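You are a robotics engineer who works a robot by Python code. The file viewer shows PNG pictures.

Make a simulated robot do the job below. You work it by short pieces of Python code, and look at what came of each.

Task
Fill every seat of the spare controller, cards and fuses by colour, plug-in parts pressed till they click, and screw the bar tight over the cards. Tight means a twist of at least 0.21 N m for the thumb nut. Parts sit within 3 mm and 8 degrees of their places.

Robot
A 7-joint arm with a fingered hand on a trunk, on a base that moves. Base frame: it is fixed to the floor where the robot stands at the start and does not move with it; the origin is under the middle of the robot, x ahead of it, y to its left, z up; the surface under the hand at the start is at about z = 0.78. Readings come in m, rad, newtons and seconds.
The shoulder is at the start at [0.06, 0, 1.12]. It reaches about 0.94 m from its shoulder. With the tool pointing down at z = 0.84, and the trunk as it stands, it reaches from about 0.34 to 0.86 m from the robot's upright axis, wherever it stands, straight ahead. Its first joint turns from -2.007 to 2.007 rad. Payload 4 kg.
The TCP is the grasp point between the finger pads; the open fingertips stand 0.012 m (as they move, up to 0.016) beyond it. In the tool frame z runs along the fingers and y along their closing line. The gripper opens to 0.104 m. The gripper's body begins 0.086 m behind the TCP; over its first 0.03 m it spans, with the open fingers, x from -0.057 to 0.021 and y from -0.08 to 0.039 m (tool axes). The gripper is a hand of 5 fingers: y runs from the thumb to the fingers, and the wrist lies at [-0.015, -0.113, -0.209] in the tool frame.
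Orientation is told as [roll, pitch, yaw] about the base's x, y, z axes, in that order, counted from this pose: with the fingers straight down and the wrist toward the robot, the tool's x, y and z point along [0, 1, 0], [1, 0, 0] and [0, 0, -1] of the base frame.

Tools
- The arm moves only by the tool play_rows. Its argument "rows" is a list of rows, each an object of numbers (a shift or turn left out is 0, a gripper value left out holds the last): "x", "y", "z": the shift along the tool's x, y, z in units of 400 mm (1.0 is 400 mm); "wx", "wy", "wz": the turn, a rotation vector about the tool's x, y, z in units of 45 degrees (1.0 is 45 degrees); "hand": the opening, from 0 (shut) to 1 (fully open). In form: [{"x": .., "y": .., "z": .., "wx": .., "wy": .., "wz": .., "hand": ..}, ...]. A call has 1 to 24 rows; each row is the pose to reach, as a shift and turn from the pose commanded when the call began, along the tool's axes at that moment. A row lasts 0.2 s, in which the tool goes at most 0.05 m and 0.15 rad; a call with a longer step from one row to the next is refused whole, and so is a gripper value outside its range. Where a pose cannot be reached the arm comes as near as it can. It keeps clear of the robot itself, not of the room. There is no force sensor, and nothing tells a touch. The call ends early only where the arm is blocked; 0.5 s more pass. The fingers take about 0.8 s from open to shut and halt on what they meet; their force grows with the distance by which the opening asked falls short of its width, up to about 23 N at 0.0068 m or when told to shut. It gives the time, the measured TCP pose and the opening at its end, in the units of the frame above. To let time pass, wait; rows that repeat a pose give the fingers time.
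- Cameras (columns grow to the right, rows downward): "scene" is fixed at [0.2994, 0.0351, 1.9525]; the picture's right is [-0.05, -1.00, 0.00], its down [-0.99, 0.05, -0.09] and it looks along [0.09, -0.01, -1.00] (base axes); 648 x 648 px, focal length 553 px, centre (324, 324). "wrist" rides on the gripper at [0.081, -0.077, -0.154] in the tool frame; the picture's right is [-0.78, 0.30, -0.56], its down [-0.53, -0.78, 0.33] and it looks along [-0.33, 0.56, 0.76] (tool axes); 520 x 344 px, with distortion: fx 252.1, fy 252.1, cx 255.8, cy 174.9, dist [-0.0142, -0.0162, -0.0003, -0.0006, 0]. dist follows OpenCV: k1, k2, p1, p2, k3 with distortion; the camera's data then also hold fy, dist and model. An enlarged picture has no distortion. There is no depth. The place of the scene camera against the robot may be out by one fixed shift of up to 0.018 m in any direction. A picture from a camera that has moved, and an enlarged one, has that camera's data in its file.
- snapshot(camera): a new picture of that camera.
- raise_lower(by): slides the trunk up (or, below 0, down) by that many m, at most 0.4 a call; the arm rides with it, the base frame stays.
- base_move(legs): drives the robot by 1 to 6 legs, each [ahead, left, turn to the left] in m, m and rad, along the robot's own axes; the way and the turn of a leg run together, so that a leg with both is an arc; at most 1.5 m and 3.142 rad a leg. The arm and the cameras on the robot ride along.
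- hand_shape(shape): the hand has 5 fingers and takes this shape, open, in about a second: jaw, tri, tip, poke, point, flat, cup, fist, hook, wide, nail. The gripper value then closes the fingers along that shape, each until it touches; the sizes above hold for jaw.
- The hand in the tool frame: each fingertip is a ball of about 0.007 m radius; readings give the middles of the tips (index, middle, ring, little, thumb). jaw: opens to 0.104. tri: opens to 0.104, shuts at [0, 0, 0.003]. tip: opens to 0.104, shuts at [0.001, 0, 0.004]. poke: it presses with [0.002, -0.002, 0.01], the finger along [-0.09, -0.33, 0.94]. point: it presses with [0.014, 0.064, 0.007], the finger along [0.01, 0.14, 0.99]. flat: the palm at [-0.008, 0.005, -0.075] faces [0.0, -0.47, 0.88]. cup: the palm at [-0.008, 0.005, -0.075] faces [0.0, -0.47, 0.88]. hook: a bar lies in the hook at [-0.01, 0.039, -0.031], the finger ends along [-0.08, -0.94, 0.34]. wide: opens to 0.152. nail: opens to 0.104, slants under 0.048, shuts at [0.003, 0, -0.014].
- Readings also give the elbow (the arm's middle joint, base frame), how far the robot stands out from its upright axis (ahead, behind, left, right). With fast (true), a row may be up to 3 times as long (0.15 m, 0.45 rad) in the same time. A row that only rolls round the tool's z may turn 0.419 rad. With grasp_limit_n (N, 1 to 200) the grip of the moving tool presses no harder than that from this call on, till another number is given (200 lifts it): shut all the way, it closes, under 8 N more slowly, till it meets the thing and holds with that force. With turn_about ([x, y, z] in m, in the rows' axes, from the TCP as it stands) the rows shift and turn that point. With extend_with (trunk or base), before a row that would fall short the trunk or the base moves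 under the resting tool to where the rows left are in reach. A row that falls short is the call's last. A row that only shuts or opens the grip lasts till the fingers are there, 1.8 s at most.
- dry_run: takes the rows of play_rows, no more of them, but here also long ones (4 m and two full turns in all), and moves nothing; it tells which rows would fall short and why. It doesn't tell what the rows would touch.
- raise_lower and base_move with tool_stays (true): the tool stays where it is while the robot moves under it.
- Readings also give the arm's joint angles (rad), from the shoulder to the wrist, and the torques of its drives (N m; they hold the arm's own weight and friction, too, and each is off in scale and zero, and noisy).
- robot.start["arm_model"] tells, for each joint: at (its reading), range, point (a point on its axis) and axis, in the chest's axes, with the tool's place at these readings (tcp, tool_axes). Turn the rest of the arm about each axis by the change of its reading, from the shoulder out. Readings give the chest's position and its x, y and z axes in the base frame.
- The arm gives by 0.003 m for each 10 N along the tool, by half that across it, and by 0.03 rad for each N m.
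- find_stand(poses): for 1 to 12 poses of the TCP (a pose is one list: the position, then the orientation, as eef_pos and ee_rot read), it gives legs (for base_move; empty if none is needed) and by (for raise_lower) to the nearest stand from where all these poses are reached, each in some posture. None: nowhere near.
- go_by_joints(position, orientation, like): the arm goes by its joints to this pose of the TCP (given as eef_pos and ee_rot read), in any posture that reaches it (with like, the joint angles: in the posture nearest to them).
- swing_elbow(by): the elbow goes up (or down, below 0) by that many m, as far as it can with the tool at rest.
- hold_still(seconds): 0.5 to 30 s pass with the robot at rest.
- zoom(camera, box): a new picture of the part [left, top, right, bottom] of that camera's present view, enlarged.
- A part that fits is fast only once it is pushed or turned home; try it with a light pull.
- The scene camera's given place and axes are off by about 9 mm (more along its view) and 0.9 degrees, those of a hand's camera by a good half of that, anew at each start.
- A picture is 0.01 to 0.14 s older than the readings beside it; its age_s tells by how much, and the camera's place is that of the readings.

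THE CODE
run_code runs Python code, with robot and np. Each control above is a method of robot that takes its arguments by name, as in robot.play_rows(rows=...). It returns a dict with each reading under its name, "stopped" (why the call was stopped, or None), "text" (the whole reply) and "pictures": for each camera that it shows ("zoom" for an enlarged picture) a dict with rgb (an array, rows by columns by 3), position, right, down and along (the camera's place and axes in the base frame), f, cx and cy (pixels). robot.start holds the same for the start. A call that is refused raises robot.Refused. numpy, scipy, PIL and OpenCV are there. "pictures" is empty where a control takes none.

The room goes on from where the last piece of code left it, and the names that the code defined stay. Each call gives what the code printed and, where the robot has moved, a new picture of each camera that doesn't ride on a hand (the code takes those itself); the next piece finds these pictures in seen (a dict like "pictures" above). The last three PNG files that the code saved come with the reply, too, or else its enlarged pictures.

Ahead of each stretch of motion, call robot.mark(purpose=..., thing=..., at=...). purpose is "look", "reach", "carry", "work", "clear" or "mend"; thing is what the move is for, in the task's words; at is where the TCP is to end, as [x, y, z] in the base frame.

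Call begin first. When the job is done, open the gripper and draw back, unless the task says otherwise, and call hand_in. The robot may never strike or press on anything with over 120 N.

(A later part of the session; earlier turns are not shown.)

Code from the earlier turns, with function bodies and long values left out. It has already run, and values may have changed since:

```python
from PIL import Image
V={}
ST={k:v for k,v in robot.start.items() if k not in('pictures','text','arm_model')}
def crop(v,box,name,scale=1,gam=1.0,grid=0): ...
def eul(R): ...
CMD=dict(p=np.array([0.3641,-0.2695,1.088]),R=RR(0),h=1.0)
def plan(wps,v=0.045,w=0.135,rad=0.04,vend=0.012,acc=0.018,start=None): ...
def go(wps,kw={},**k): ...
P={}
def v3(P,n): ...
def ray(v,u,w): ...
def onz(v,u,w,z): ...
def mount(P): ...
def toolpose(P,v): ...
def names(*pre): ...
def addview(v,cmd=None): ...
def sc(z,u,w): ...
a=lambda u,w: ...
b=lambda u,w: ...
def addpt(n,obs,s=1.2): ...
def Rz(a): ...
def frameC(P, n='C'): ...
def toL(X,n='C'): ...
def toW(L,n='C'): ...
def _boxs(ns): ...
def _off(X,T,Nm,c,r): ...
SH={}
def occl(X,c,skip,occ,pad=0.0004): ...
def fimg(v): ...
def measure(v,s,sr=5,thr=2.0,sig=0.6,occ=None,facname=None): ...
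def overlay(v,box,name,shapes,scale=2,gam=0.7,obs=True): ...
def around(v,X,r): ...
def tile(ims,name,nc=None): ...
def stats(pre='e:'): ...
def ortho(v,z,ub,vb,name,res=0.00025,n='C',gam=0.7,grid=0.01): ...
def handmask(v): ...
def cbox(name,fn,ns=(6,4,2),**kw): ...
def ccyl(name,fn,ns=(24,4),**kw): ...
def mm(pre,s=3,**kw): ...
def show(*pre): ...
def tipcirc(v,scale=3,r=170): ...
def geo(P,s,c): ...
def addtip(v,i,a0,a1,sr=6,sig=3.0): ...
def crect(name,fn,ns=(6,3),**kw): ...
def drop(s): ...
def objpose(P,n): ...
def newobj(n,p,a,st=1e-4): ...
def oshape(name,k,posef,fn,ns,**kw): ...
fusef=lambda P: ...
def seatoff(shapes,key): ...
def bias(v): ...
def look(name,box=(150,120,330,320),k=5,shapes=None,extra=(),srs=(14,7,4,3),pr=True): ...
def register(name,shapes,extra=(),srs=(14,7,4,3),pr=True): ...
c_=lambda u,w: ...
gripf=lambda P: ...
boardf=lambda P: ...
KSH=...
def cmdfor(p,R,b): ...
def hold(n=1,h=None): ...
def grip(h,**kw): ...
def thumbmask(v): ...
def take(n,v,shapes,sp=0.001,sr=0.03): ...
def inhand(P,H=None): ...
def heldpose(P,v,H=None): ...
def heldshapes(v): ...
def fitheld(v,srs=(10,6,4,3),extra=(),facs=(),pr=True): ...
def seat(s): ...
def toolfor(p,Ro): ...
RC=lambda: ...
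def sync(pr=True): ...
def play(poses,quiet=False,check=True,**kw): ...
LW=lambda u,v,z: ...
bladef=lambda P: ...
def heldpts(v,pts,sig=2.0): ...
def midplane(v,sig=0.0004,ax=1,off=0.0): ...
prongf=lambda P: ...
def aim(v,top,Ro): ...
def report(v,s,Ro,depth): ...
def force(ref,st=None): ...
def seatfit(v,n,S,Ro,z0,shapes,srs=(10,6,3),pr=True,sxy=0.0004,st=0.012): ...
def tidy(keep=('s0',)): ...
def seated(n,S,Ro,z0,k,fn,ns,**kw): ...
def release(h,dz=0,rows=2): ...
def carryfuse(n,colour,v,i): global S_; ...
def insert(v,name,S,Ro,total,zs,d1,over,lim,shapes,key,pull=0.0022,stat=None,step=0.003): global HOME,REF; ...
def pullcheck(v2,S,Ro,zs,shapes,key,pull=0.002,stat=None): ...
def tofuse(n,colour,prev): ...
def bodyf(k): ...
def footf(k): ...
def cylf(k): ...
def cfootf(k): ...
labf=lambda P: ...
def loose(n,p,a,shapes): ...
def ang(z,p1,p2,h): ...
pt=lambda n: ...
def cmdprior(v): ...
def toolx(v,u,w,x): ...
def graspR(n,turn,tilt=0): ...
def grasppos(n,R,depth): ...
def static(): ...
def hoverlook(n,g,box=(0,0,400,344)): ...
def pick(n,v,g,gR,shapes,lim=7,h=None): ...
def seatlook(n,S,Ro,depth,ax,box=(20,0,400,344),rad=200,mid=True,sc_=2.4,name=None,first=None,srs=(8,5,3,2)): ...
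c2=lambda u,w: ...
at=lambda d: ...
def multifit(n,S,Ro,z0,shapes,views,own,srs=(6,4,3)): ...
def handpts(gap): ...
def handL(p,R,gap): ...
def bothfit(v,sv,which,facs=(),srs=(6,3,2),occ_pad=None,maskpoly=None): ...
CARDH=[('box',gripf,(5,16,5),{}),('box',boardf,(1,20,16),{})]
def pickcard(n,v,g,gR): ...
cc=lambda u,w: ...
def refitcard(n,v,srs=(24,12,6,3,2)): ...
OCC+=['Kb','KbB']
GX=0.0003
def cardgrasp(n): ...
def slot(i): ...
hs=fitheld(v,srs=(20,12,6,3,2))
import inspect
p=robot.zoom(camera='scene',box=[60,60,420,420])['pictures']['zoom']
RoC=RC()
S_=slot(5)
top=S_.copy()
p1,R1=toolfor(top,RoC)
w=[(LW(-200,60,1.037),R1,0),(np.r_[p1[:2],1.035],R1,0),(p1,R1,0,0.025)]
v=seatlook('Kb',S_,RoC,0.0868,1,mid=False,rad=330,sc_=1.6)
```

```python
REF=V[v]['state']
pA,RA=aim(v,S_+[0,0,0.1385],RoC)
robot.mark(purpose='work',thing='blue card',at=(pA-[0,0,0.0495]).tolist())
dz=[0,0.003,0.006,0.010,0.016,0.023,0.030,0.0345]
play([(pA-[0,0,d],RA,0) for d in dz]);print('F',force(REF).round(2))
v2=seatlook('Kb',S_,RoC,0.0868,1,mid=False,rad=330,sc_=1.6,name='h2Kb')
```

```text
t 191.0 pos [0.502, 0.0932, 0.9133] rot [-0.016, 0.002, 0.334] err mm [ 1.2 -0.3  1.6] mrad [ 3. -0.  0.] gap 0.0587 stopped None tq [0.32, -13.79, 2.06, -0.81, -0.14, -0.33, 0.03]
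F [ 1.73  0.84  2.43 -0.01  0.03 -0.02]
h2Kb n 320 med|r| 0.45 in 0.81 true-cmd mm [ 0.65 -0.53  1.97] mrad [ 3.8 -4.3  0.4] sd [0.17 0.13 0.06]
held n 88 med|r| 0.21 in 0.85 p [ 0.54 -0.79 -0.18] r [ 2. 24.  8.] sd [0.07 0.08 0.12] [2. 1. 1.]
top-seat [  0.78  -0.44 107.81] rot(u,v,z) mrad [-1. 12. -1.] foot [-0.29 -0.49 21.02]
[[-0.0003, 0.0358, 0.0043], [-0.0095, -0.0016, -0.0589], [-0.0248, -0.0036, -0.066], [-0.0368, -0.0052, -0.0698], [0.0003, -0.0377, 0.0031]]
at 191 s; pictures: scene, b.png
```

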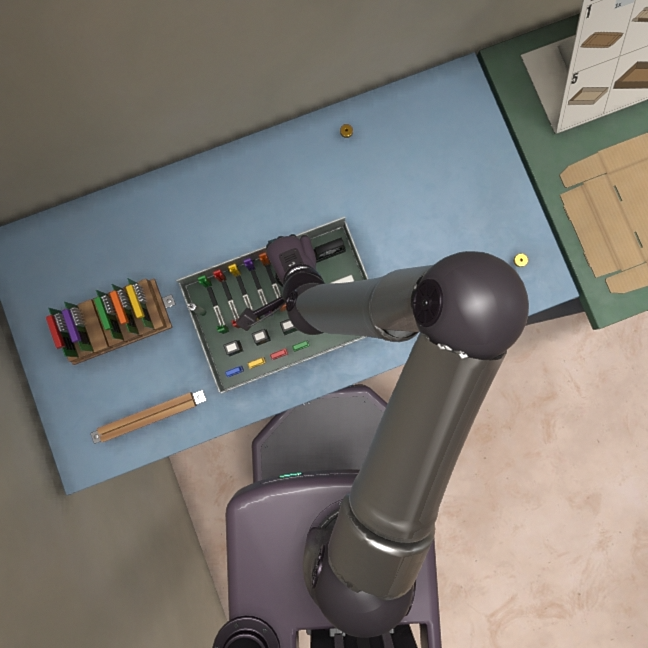

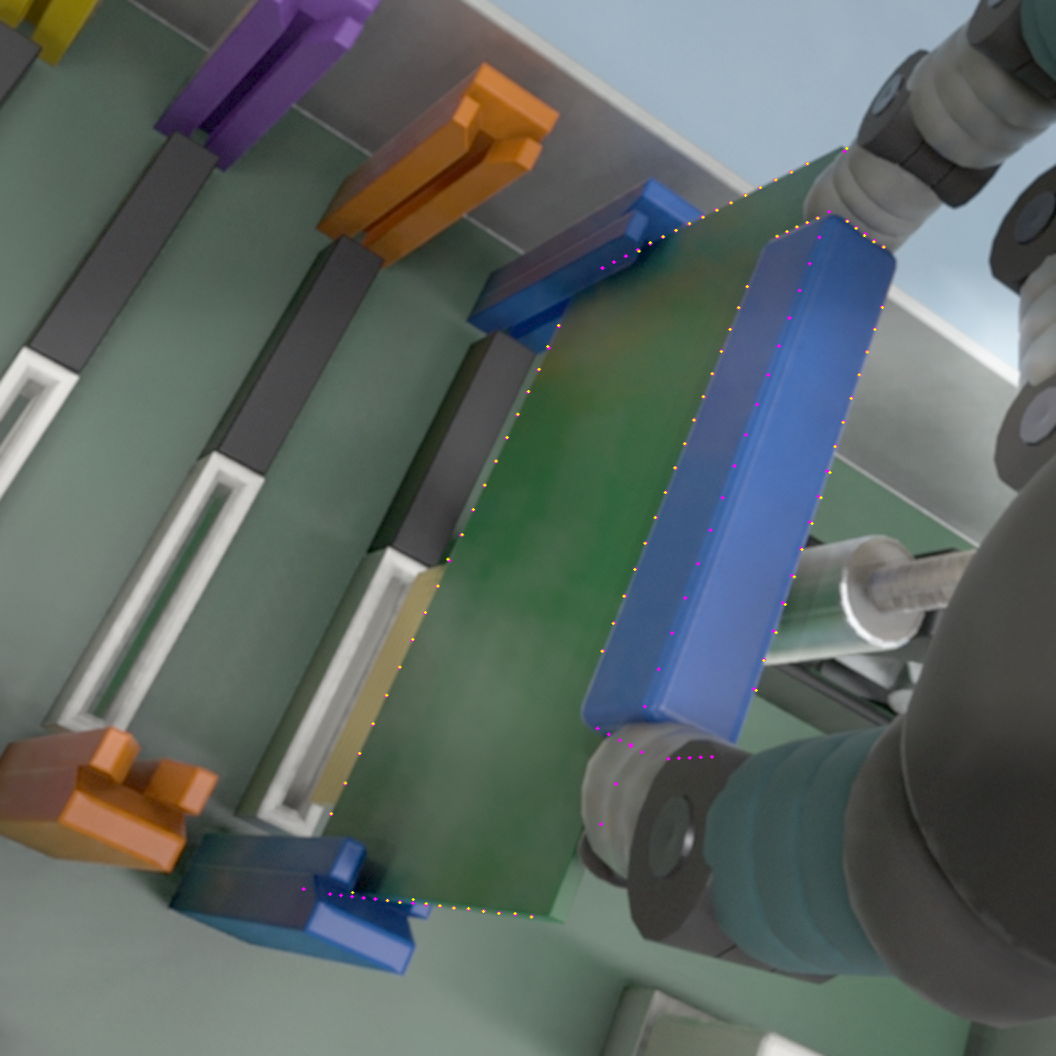

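```python
pB=CMD['p']+RC()@[-0.0007,0.0002,0];RB=CMD['R'].copy()
play([(pB-[0,0,d],RB,0) for d in (0.003,0.007,0.0105,0.0135)]);F=force(REF);print('F',F.round(2))
if F[2]<9:
    play([(pB-[0,0,d],RB,0) for d in (0.0165,0.0195,0.0225,0.025)],grasp_limit_n=15);F=force(REF);print('F',F.round(2),ST['fingertips'])
look('pKb',(40,20,330,320),4,static());hs=seatfit('pKb','PKb',S_,RoC,0.089,CARDH)
overlay('pKb',around('pKb',S_+[0,0,0.045],330),'b.png',hs,1.6,0.6)
```

```text
t 192.1 pos [0.5033, 0.0924, 0.9008] rot [-0.018, 0.002, 0.332] err mm [ 2.5 -1.9  2.6] mrad [ 1. -1. -2.] gap 0.0591 stopped None tq [-0.27, -12.91, 1.54, -0.81, -0.07, -0.25, 0.04]
F [0.86 0.25 5.62 0.01 0.05 0.01]
t 193.1 pos [0.5007, 0.0933, 0.8919] rot [-0.018, 0.0, 0.334] err mm [-0.1 -1.   5.2] mrad [ 2. -3.  0.] gap 0.057 stopped None tq [0.62, -10.87, 0.37, 0.13, 0.22, 0.25, -0.03]
F [ 2.37  1.35  9.23 -0.02  0.02 -0.01] [[-0.0011, 0.0352, 0.0038], [-0.0095, -0.0016, -0.0589], [-0.0256, -0.0054, -0.0664], [-0.0368, -0.0052, -0.0698], [0.0003, -0.0377, 0.0031]]
pKb n 266 med|r| 0.42 in 0.79 true-cmd mm [0.99 0.04 6.27] mrad [ 3.7 -5.6  0.8] sd [0.18 0.15 0.08]
seatfit PKb 86 med 0.22 in 0.85 top-seat [-0.11 -0.04 89.1 ] sdz 0.12 tilt 0.003 0.009 yaw -0.011
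at 193 s; pictures: scene, b.png
```

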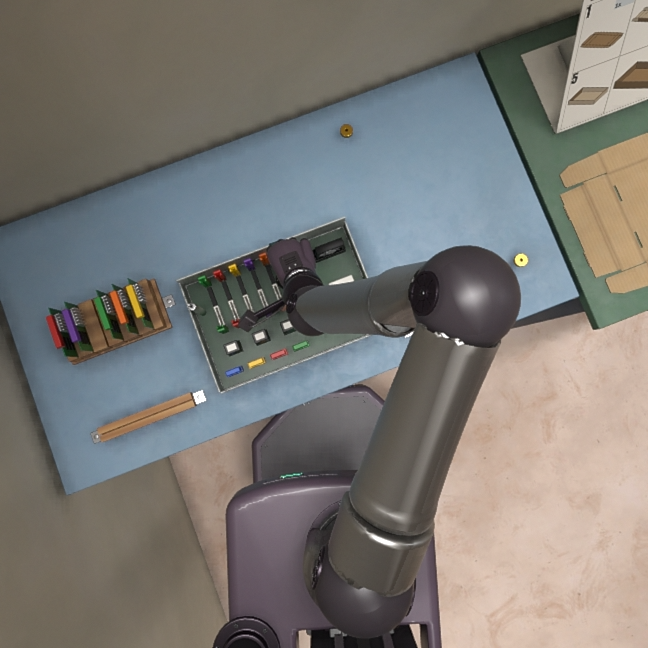

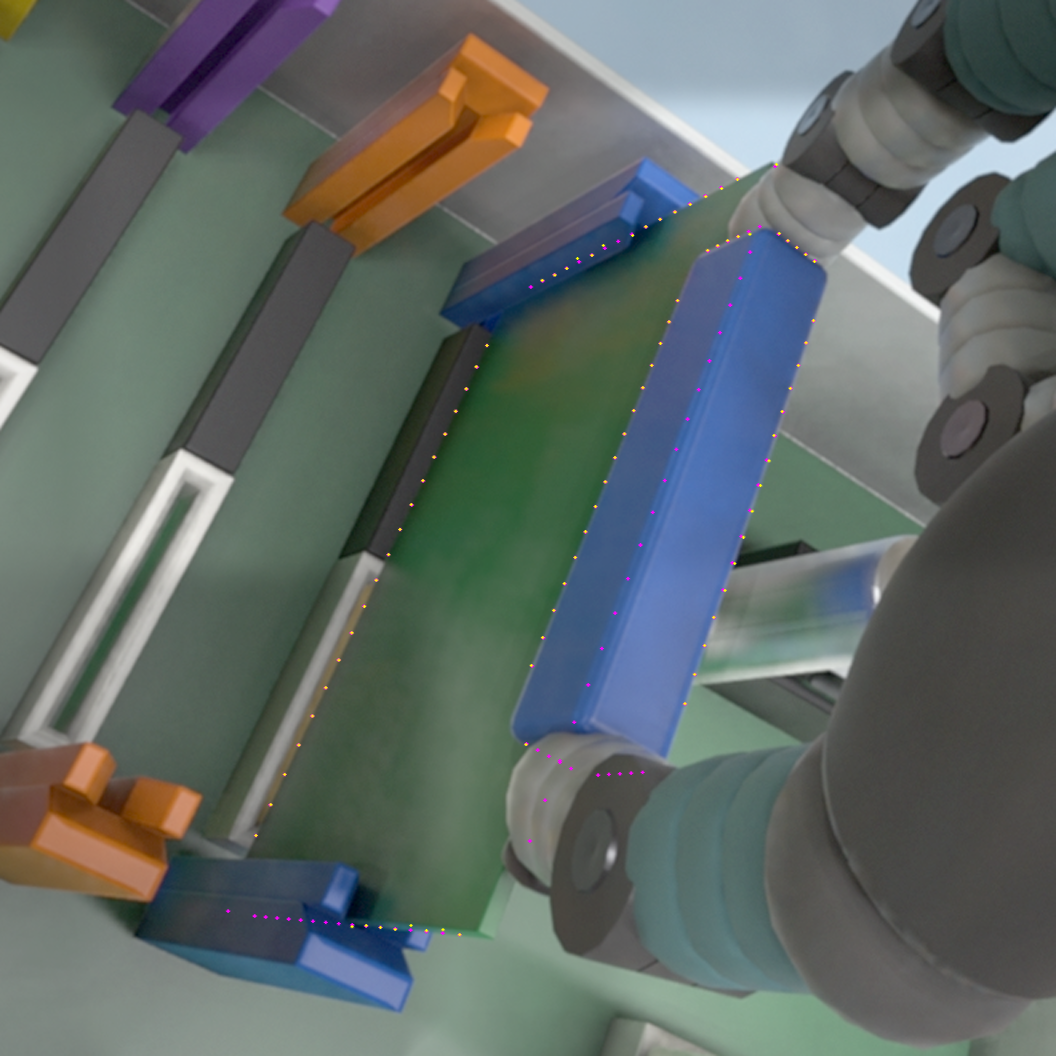

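```python
pB=CMD['p'].copy()
play([(pB-[0,0,d],RB,0) for d in (0.0025,0.0048)]);F=force(REF);print('F',F.round(2),ST['fingertips'])
look('p2Kb',(40,20,330,320),4,static());hs=seatfit('p2Kb','PKb',S_,RoC,0.089,CARDH)
overlay('p2Kb',around('p2Kb',S_+[0,0,0.045],330),'b.png',hs,1.6,0.6)
```

```text
t 193.8 pos [0.5011, 0.0933, 0.8915] rot [-0.018, -0.002, 0.336] err mm [ 0.3 -1.   9.6] mrad [ 3. -5.  2.] gap 0.0567 stopped None tq [-0.28, -7.47, -1.53, 0.55, 0.71, 0.89, -0.1]
F [ 1.28  0.62 19.8   0.04 -0.02  0.04] [[-0.0011, 0.0352, 0.0038], [-0.0095, -0.0016, -0.0589], [-0.0256, -0.0054, -0.0664], [-0.0368, -0.0052, -0.0698], [0.0003, -0.0377, 0.0031]]
p2Kb n 266 med|r| 0.46 in 0.78 true-cmd mm [ 1.26  0.   10.65] mrad [ 4.  -8.3  1.6] sd [0.18 0.15 0.08]
seatfit PKb 87 med 0.20 in 0.82 top-seat [ 0.06  0.06 88.99] sdz 0.12 tilt 0.005 0.009 yaw -0.01
at 194 s; pictures: scene, b.png
```

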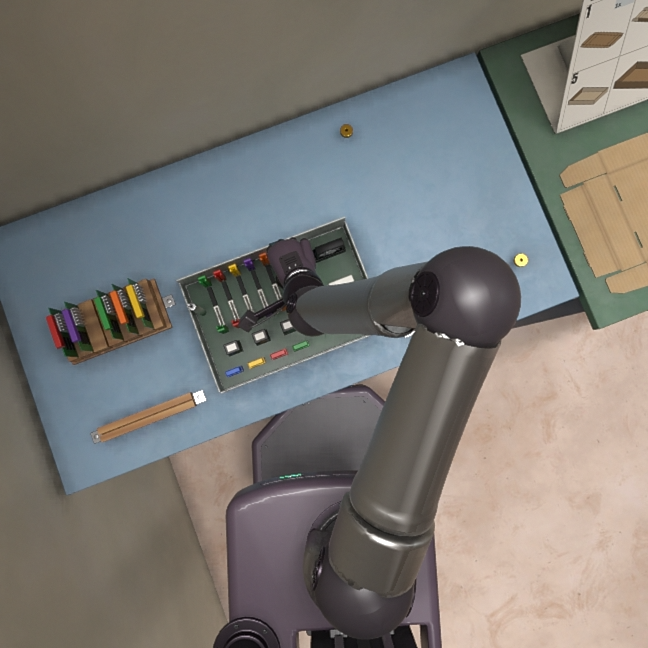

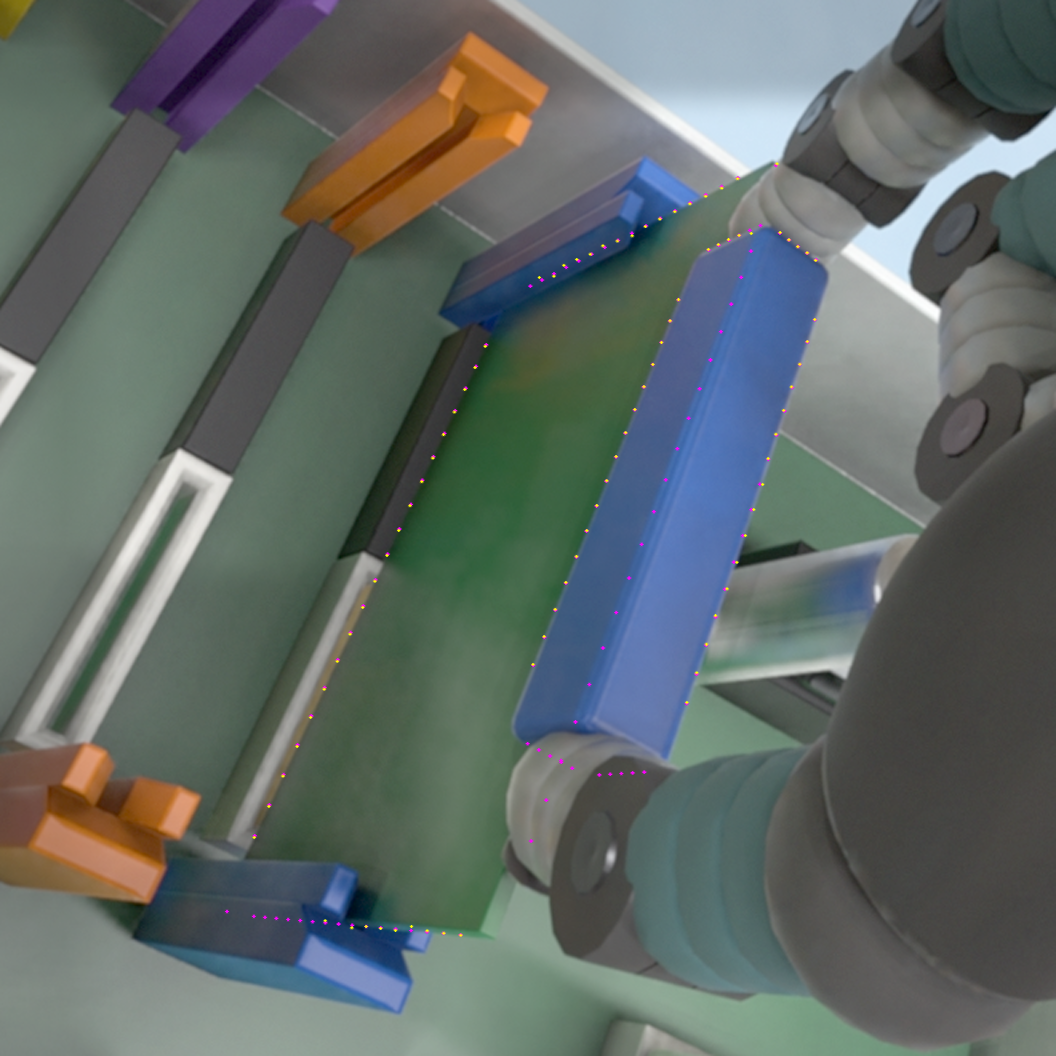

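```python
print(pullcheck('p2Kb',S_,RoC,0.089,CARDH,'Kb',pull=0.003,stat=static()))
```

```text
t 194.5 pos [0.501, 0.0936, 0.8949] rot [-0.016, 0.004, 0.334] err mm [ 0.2 -0.7 -1.9] mrad [3. 2. 0.] gap 0.0576 stopped None tq [0.53, -18.46, 3.97, -0.46, -0.35, -0.7, 0.13]
pull F [  5.9   2.4 -12.6]
qKb n 201 med|r| 0.42 in 0.78 true-cmd mm [ 0.49 -0.43 -1.9 ] mrad [ 3.  -2.7  1.2] sd [0.21 0.23 0.1 ]
seatfit PKb 81 med 0.26 in 0.81 top-seat [ 0.03  0.04 89.06] sdz 0.16 tilt 0.004 0.01 yaw -0.01
(np.float64(0.08905867776334742), array([  5.8938,   2.3862, -12.6236,  -0.02  ,  -0.0215,  -0.0052]))
at 194 s; pictures: scene, c.png
```

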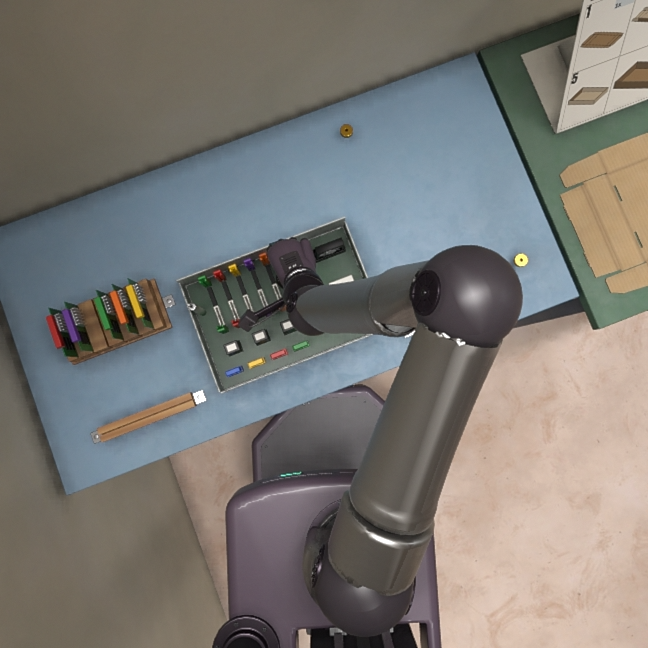

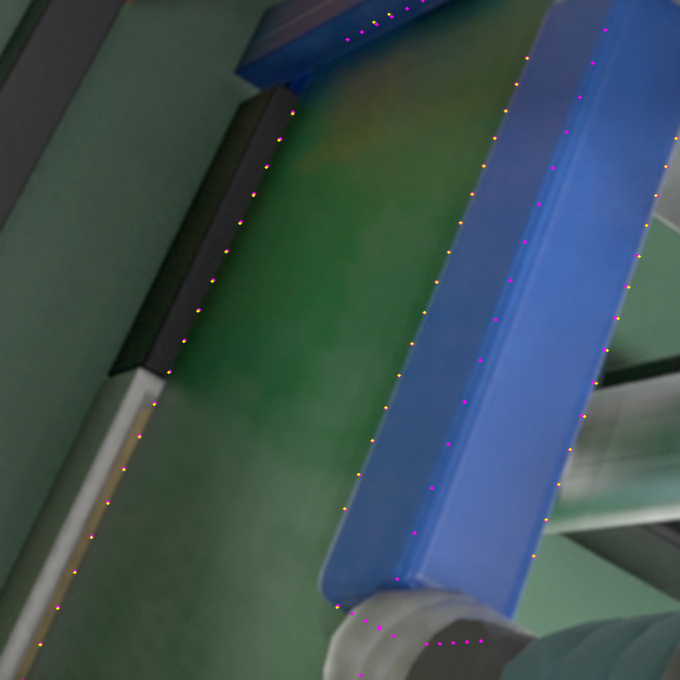

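```python
def seatedcard(n,i):
    seated('Z'+n,slot(i),RoC,0.089,'box',gripf,(5,16,5));seated('Z'+n+'B',slot(i),RoC,0.089,'box',boardf,(1,20,16))
seatedcard('Kb',5)
for s in('Kb','KbB'):
    print(s,s in KSH,s in OCC)
print(KSH, V['aKb2']['cmd'][0],V['gKb2']['cmd'][0],GX)
def tocard(n,prev):
    g,gR=cardgrasp(n);hv=g+[0,0,0.024]
    robot.mark(purpose='clear',thing=prev,at=(CMD['p']+[0,0,0.06]).tolist())
    rel=release(0.75,-0.002,2);st=rel[-1]
    L0=toL(st[0]);L1=toL(hv)
    ps=plan([(st[0]+[0,0,0.065],st[1],0.75),(np.r_[hv[:2],0.958],gR,0.75),(hv,gR,0.75,0.02)],start=st,rad=0.035)
    k=next(i for i,x in enumerate(ps) if x[0][2]>st[0][2]+0.03)+1
    play(rel+ps[:k]) if False else None
    robot.mark(purpose='reach',thing=NAME[n],at=g.tolist())
    return rel,ps,g,gR
NAME=dict(Kb='blue card',Ko='orange card',Kp='purple card',Ky='yellow card',Kr='red card',Kg='green card')
g,gR=cardgrasp('Ko');print(g,toL(g))
```

```text
Kb False False
KbB False False
['Ky', 'KyB', 'Ko', 'KoB', 'Kg', 'KgB', 'Kp', 'KpB', 'Kr', 'KrB'] [0.427  0.477  0.9046] [0.4319 0.477  0.8911] 0.0003
[0.4476 0.4151 0.8906] [-0.271   0.0846  0.8906]
at 194 s; pictures: none, as the robot has not moved
```

```python
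def tocard(n,prev):
    g,gR=cardgrasp(n);hv=g+[0,0,0.018]
    rel=release(0.75,-0.002,2);st=rel[-1];up=np.r_[st[0][:2],0.945]+RC()@[-0.004,0,0]
    robot.mark(purpose='clear',thing=prev,at=up.tolist())
    play(rel+plan([(up,st[1],0.75)],start=st,vend=0.02))
    robot.mark(purpose='reach',thing=NAME[n],at=g.tolist())
    mid=LW(-140,55,0.962)
    go([(mid,gR,0.75),(np.r_[hv[:2],0.945],gR,0.75),(hv,gR,0.75,0.02)],rad=0.05)
    v=hoverlook(n,g);refitcard(n,v);g,gR=cardgrasp(n)
    overlay(v,around(v,v3(P,n+'.p'),300),'a.png',static(),1.6)
    return v,g,gR
v,g,gR=tocard('Ko','blue card')
print(ST['fingertips'],ST['finger_gap'])
```

```text
t 196.0 pos [0.5003, 0.0977, 0.9439] rot [-0.018, 0.002, 0.334] err mm [ 0.8 -0.4 -1.1] mrad [ 1. -1.  0.] gap 0.0791 stopped None tq [0.25, -15.62, 2.94, -1.72, -0.3, -0.53, 0.09]
t 198.7 pos [0.4491, 0.4152, 0.9068] rot [0.0, 0.002, 0.323] err mm [ 1.5  0.1 -1.8] mrad [-1.  2.  3.] gap 0.0791 stopped None tq [-0.33, -19.33, 3.0, -3.5, -0.41, -0.55, 0.14]
aKo n 255 med|r| 0.48 in 0.81 true-cmd mm [ 0.61  0.4  -1.31] mrad [-1.7  1.   2.7] sd [0.07 0.06 0.04]
tool-grasp [ 0.61  0.4  16.69]
Ko [-271.36   84.08  890.9 ] 0.0007 0.002 0.0022
[[-0.0003, 0.0459, 0.0039], [-0.0086, -0.0032, -0.0468], [-0.0259, -0.0072, -0.0551], [-0.0375, -0.0077, -0.062], [0.0003, -0.0471, 0.0032]] 0.0791
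at 199 s; pictures: scene, a.png
```

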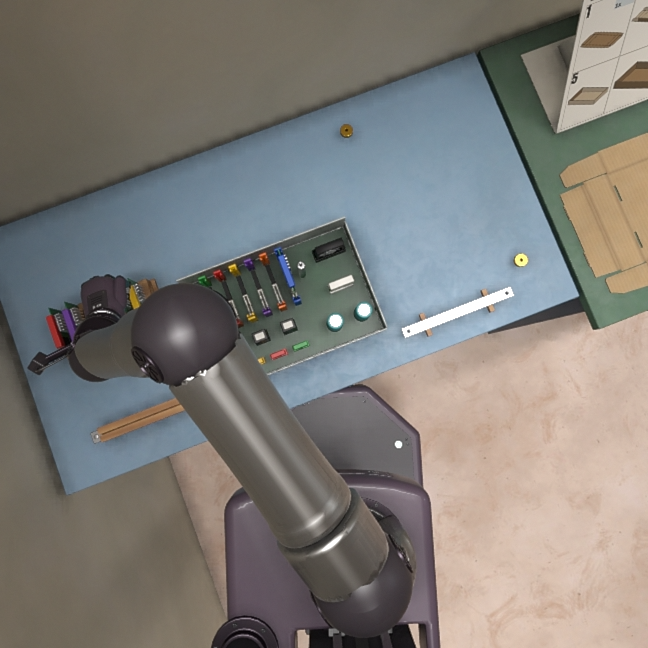

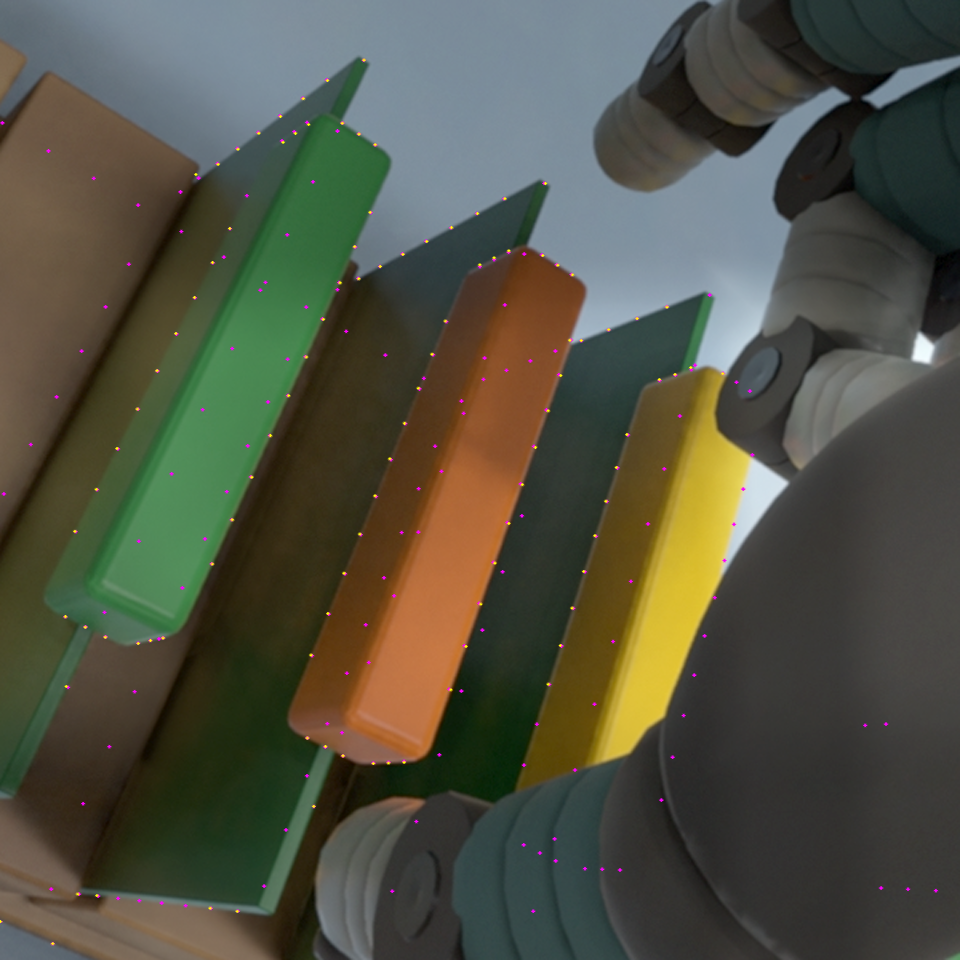

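```python
def pickcard(n,v,g,gR):
    r=pick(n,v,g,gR,CARDH,7)
    for s in(n,n+'B'):
        if s in KSH: KSH.remove(s)
        if s in OCC: OCC.remove(s)
    v='g'+n;look(v,(0,0,400,344),4,static());hs=fitheld(v,srs=(10,6,3,2))
    overlay(v,around(v,v3(P,n+'.p')-[0,0,0.02],300),'b.png',hs,1.6,0.6);tidy();return v
v=pickcard('Ko',v,g,gR);print(ST['finger_gap'])
```

```text
t 199.5 pos [0.4472, 0.415, 0.8898] rot [-0.001, 0.001, 0.315] err mm [ 0.2  0.3 -2. ] mrad [-3.  2. -2.] gap 0.0791 stopped None tq [0.08, -19.46, 3.1, -3.43, -0.47, -0.4, 0.12]
t 201.1 pos [0.4474, 0.4151, 0.8899] rot [-0.001, 0.001, 0.315] err mm [ 0.4  0.4 -1.9] mrad [-3.  2. -2.] gap 0.0584 stopped None tq [-0.08, -19.88, 3.33, -3.22, -0.46, -0.55, 0.1]
tips [-0.0004, 0.0356, 0.0038] [-0.0086, -0.0034, -0.053] [0.0, -0.0383, 0.0029]
gKo n 196 med|r| 0.42 in 0.79 true-cmd mm [ 0.32 -0.35 -1.42] mrad [-3.8  2.2 -2.6] sd [0.07 0.05 0.04]
held n 69 med|r| 0.25 in 0.81 p [ 0.37 -0.21  0.11] r [ -5.   5. -10.] sd [0.07 0.08 0.13] [2. 3. 2.]
0.0584
at 201 s; pictures: scene, b.png
```

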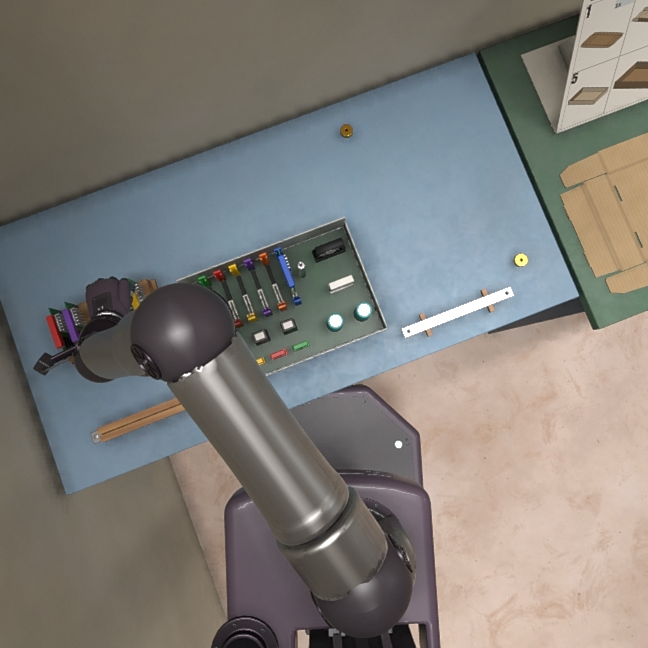

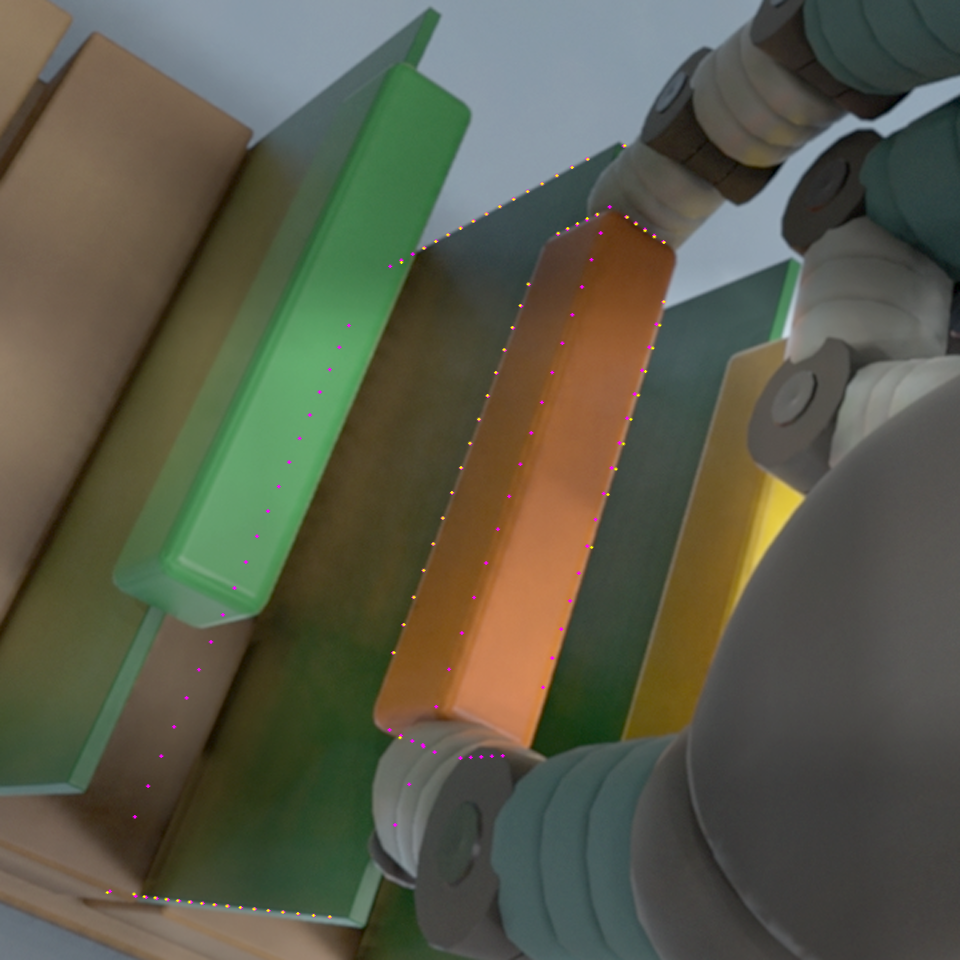

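```python
def carrycard(n,i):
    S=slot(i);top=S.copy();top[2]=0.8545+0.0868+0.0065
    p1,R1=toolfor(top,RoC);p1=p1-[0.0008,0.0003,-0.0006]
    robot.mark(purpose='carry',thing=NAME[n],at=p1.tolist())
    p0=CMD['p'].copy();R0=CMD['R'].copy()
    go([(p0+[0,0,0.04],R0,0,0.02),(np.r_[p0[:2],1.036],R0,0),(np.r_[p1[:2],1.036],R1,0),(p1,R1,0,0.025)],rad=0.033)
    return S,seatlook(n,S,RoC,0.0868,1,mid=False,rad=330,sc_=1.6)
S_,v=carrycard('Ko',4)
```

```text
t 204.6 pos [0.4899, 0.1228, 0.9488] rot [-0.008, 0.006, 0.307] err mm [-0.3 -1.1  0.3] mrad [-1.  2. -2.] gap 0.059 stopped None tq [-0.35, -15.27, 3.48, -2.0, -0.4, -0.58, 0.1]
hKo n 343 med|r| 0.42 in 0.84 true-cmd mm [-0.16 -0.05  0.38] mrad [-0.8 -0.8 -2.4] sd [0.1  0.15 0.06]
held n 97 med|r| 0.26 in 0.90 p [ 0.78 -0.57 -0.47] r [ 2. 21. -6.] sd [0.07 0.07 0.12] [1. 1. 1.]
top-seat [ -0.39  -1.37 143.37] rot(u,v,z) mrad [-6. 15. -6.] foot [-1.69 -1.93 56.58]
[[-0.0004, 0.0356, 0.0038], [-0.0088, -0.0022, -0.0582], [-0.0247, -0.0053, -0.0652], [-0.0361, -0.0056, -0.0703], [0.0, -0.0383, 0.0029]]
at 205 s; pictures: scene, b.png
```

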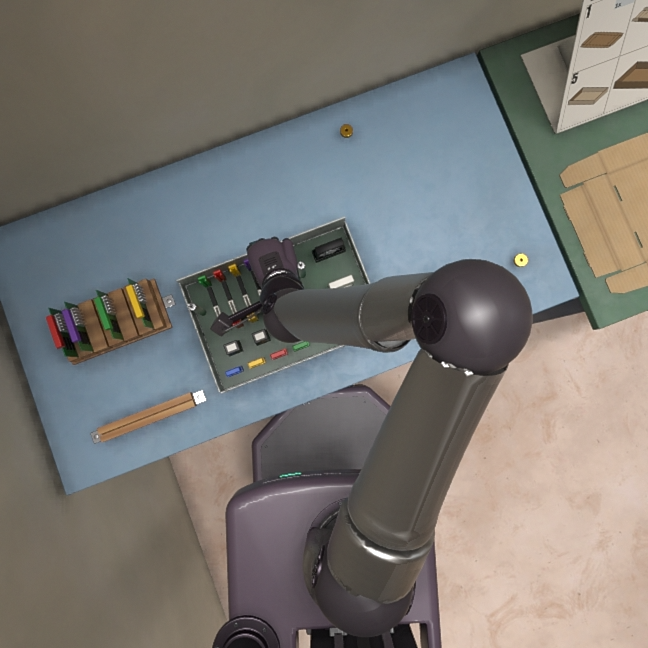

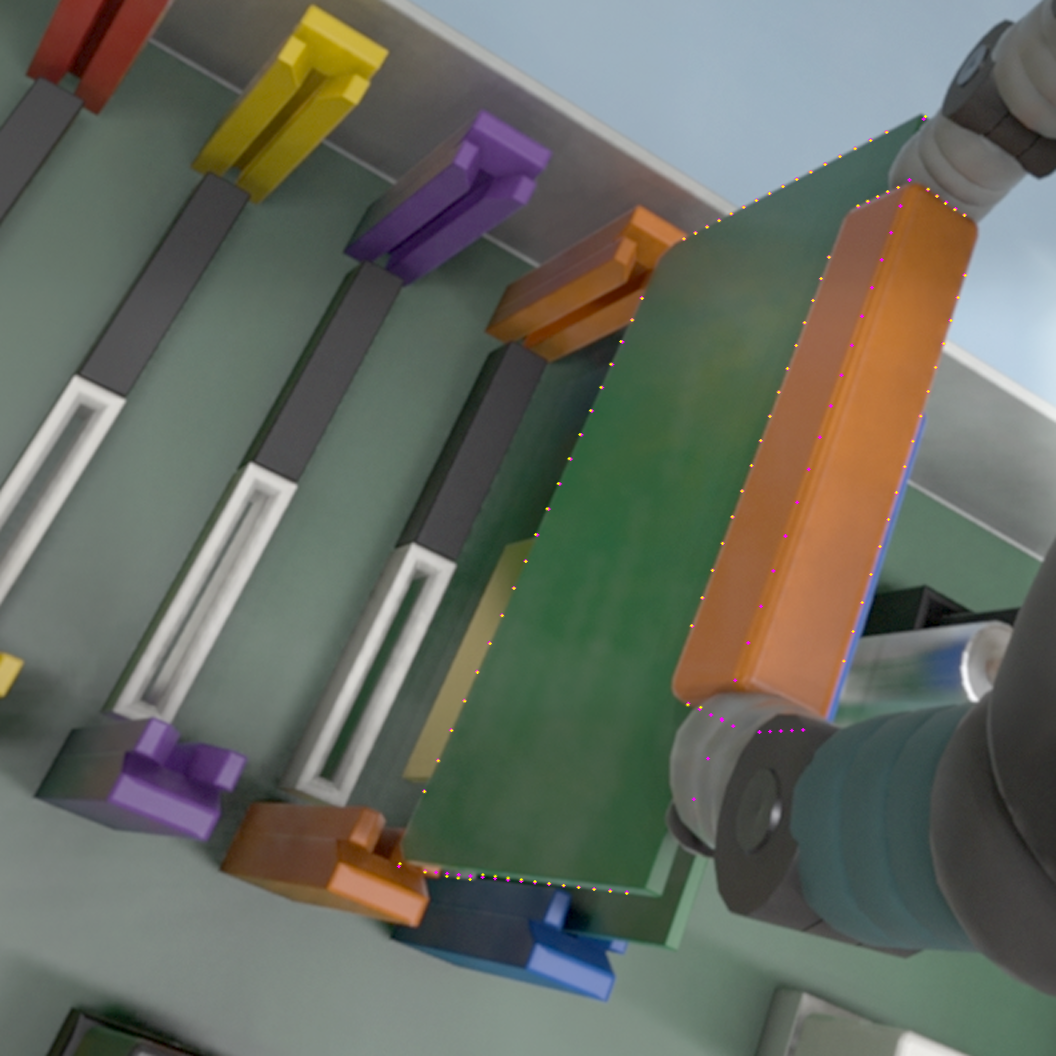

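```python
def oncard(v,u,w,H=None,xoff=-0.001):
    o,R=heldpose(P,v,H);c,d=ray(P,v,u,w) if False else (None,None)
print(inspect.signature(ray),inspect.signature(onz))
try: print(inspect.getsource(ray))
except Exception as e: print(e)
b=around('hKo',S_+[0,0,0.0434],330);print(b)
b2=around('hKb',slot(5)+[0,0,0.0434],330);print(b2)
i1=crop('hKo',(b[0]+150,b[1]+290,b[0]+380,b[1]+560),None,3.5,0.6,20);i2=crop('hKb',(b2[0]+150,b2[1]+290,b2[0]+380,b2[1]+560),None,3.5,0.6,20)
tile([i1,i2],'a.png')
```

```text
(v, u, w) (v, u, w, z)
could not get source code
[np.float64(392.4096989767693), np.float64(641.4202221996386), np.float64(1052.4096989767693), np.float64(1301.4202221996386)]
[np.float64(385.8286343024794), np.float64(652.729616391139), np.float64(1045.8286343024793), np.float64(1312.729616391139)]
at 205 s; pictures: a.png
```

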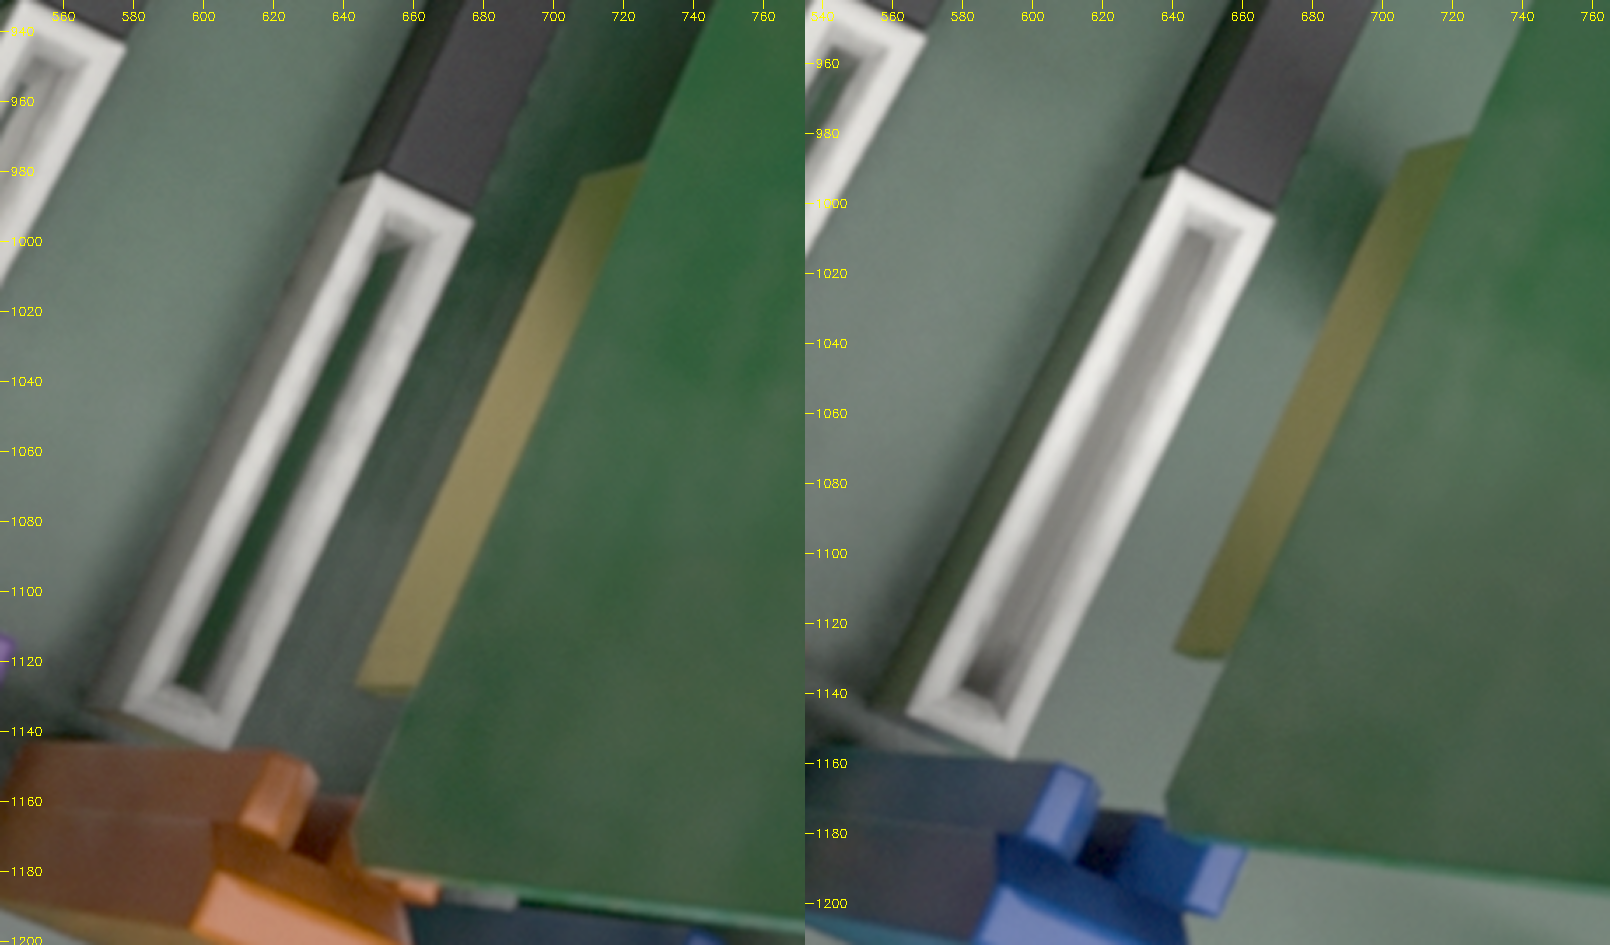

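```python
def insertcard(n,v,S):
    global REF
    REF=V[v]['state']
    pA,RA=aim(v,S+[0,0,0.1385]+RC()@[-0.0003,-0.0002,0],RoC)
    robot.mark(purpose='work',thing=NAME[n],at=(pA-[0,0,0.0495]).tolist())
    z0=CMD['p'][2]-pA[2]
    dz=[-z0*0.6,0,0.003,0.006,0.011,0.018,0.026,0.033,0.038,0.042,0.0455]
    play([(pA-[0,0,d]+RC()@[-0.0005*np.clip(d/0.03,0,1),0,0],RA,0) for d in dz]);F=force(REF);print('F',F.round(2))
    if F[2]>9: print('resists early');return None
    pB=CMD['p'].copy()
    play([(pB-[0,0,d],RA,0) for d in (0.003,0.006,0.009,0.012,0.0145)],grasp_limit_n=15);F=force(REF);print('F',F.round(2),ST['fingertips'][0],ST['fingertips'][4])
    v2='p'+n;look(v2,(40,20,330,320),4,static());hs=seatfit(v2,'P'+n,S,RoC,0.089,CARDH)
    overlay(v2,around(v2,S+[0,0,0.045],330),'b.png',hs,1.6,0.6)
    z=P['P'+n+'.p2']-S[2]
    if z>0.0897: print('not home');return v2
    print(pullcheck(v2,S,RoC,0.089,CARDH,n,pull=0.0027,stat=static()));return v2
v2=insertcard('Ko',v,S_)
```

```text
t 207.2 pos [0.4917, 0.125, 0.9007] rot [-0.021, 0.0, 0.316] err mm [0.6 0.3 2.6] mrad [0. 3. 1.] gap 0.0583 stopped None tq [0.65, -13.72, 2.2, -0.62, -0.18, -0.19, 0.07]
F [ 2.19  1.45  2.04 -0.09  0.   -0.03]
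t 208.6 pos [0.4936, 0.1248, 0.8916] rot [-0.021, -0.002, 0.318] err mm [2.5 0.1 8. ] mrad [1. 1. 3.] gap 0.0573 stopped None tq [-0.3, -8.79, -1.29, 0.34, 0.7, 0.7, -0.13]
F [ 2.02  1.27 16.8   0.02 -0.03 -0.04] [-0.001, 0.0348, 0.004] [0.0, -0.0383, 0.0029]
pKo n 242 med|r| 0.50 in 0.77 true-cmd mm [0.58 0.37 8.67] mrad [ 2.  -0.6  1.6] sd [0.22 0.2  0.09]
seatfit PKo 85 med 0.54 in 0.91 top-seat [-0.39 -0.1  89.18] sdz 0.12 tilt 0.003 0.004 yaw -0.01
t 209.3 pos [0.4913, 0.1241, 0.894] rot [-0.021, 0.002, 0.316] err mm [ 0.2 -0.6 -2.3] mrad [-0.  5.  1.] gap 0.0574 stopped None tq [0.06, -18.42, 5.77, -0.37, -0.67, -0.63, 0.23]
pull F [  5.3   1.4 -13.9]
qKo n 187 med|r| 0.42 in 0.78 true-cmd mm [ 0.22  0.21 -2.13] mrad [-0.9  3.8 -0.2] sd [0.25 0.24 0.11]
seatfit PKo 79 med 0.45 in 0.91 top-seat [-0.77  0.04 89.75] sdz 0.14 tilt -0.001 0.012 yaw -0.015
(np.float64(0.08975061130190409), array([  5.3027,   1.3546, -13.8955,  -0.0616,  -0.0035,   0.0234]))
at 209 s; pictures: scene, b.png, c.png
```

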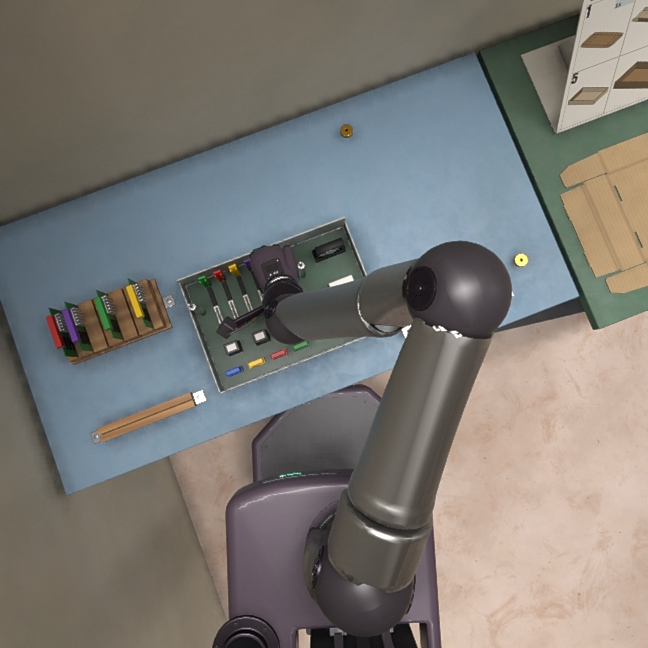

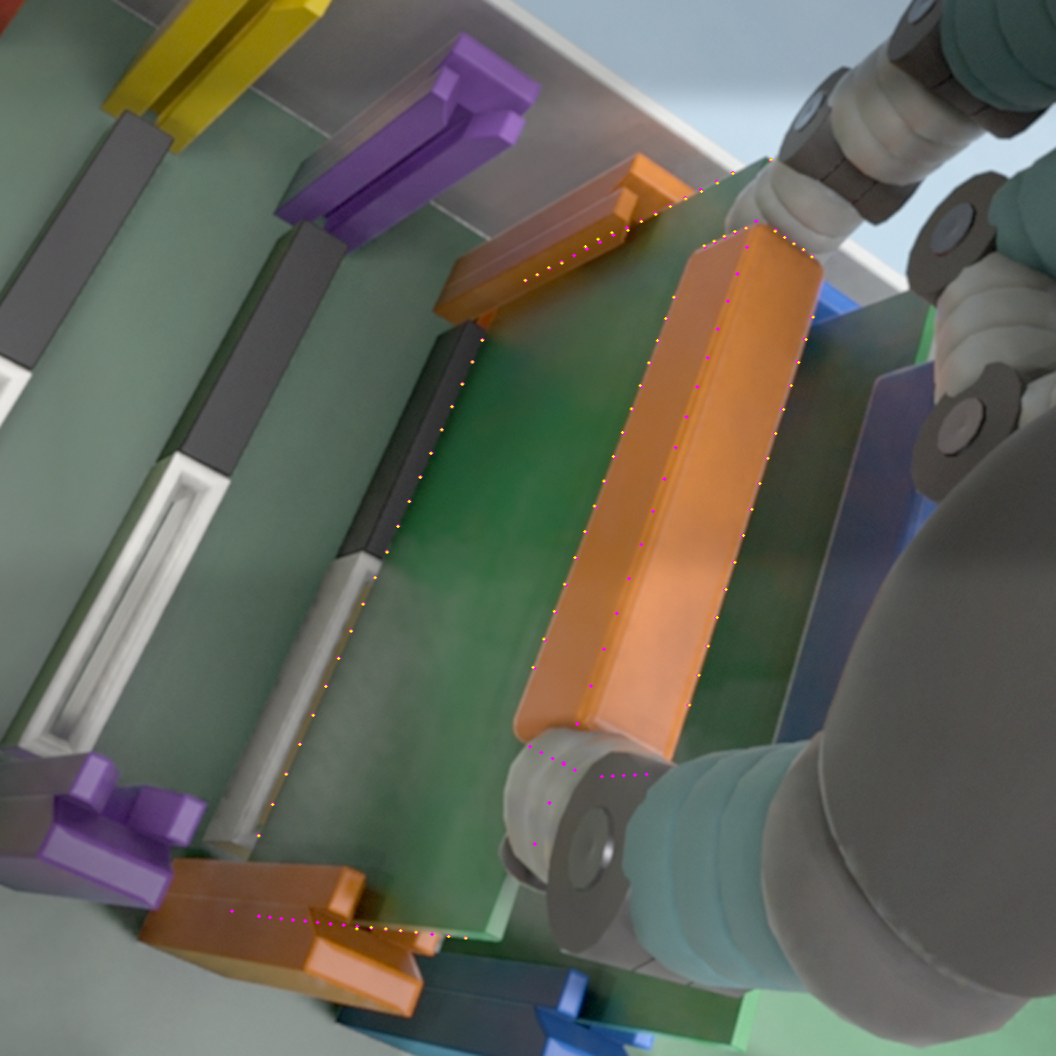

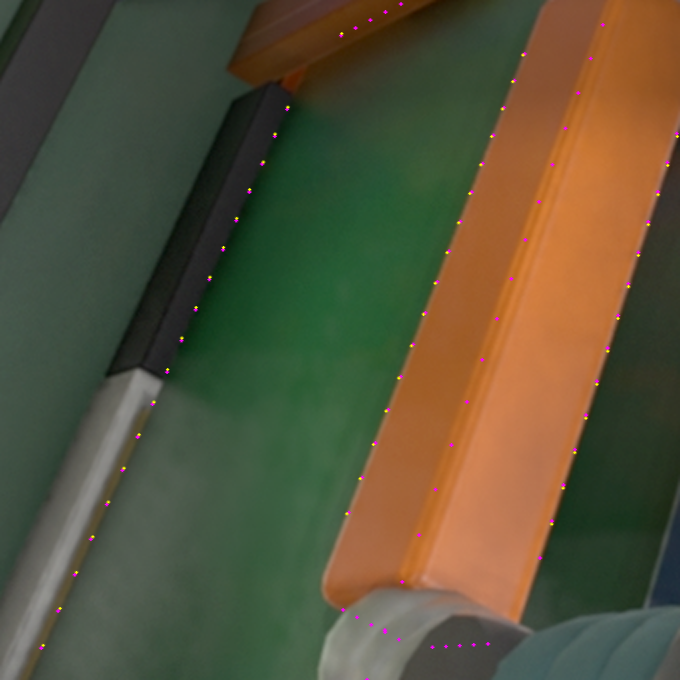

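```python
seatedcard('Ko',4)
v,g,gR=tocard('Kp','orange card')
print(ST['fingertips'],ST['finger_gap'])
```

```text
t 210.8 pos [0.4905, 0.1297, 0.945] rot [-0.021, 0.0, 0.316] err mm [0.6 1.2 0. ] mrad [0. 3. 1.] gap 0.0802 stopped None tq [-0.13, -16.03, 3.3, -1.52, -0.25, -0.46, 0.07]
t 213.7 pos [0.417, 0.5066, 0.9073] rot [-0.003, 0.006, 0.313] err mm [-0.5  0.5 -1.1] mrad [-5.  5. -7.] gap 0.0802 stopped None tq [-0.02, -20.99, 4.14, -3.58, -0.63, -0.19, 0.08]
aKp n 157 med|r| 0.61 in 0.77 true-cmd mm [ 0.29 -0.29 -0.38] mrad [-2.1  6.2 -5.6] sd [0.1  0.09 0.08]
tool-grasp [ 0.29 -0.29 17.62]
Kp [-367.29   84.22  890.49] 0.0017 -0.002 -0.0111
[[-0.0002, 0.0462, 0.004], [-0.0092, -0.0044, -0.0477], [-0.0252, -0.0069, -0.055], [-0.0361, -0.0084, -0.0623], [0.0009, -0.0467, 0.0033]] 0.0802
at 214 s; pictures: scene, a.png
```

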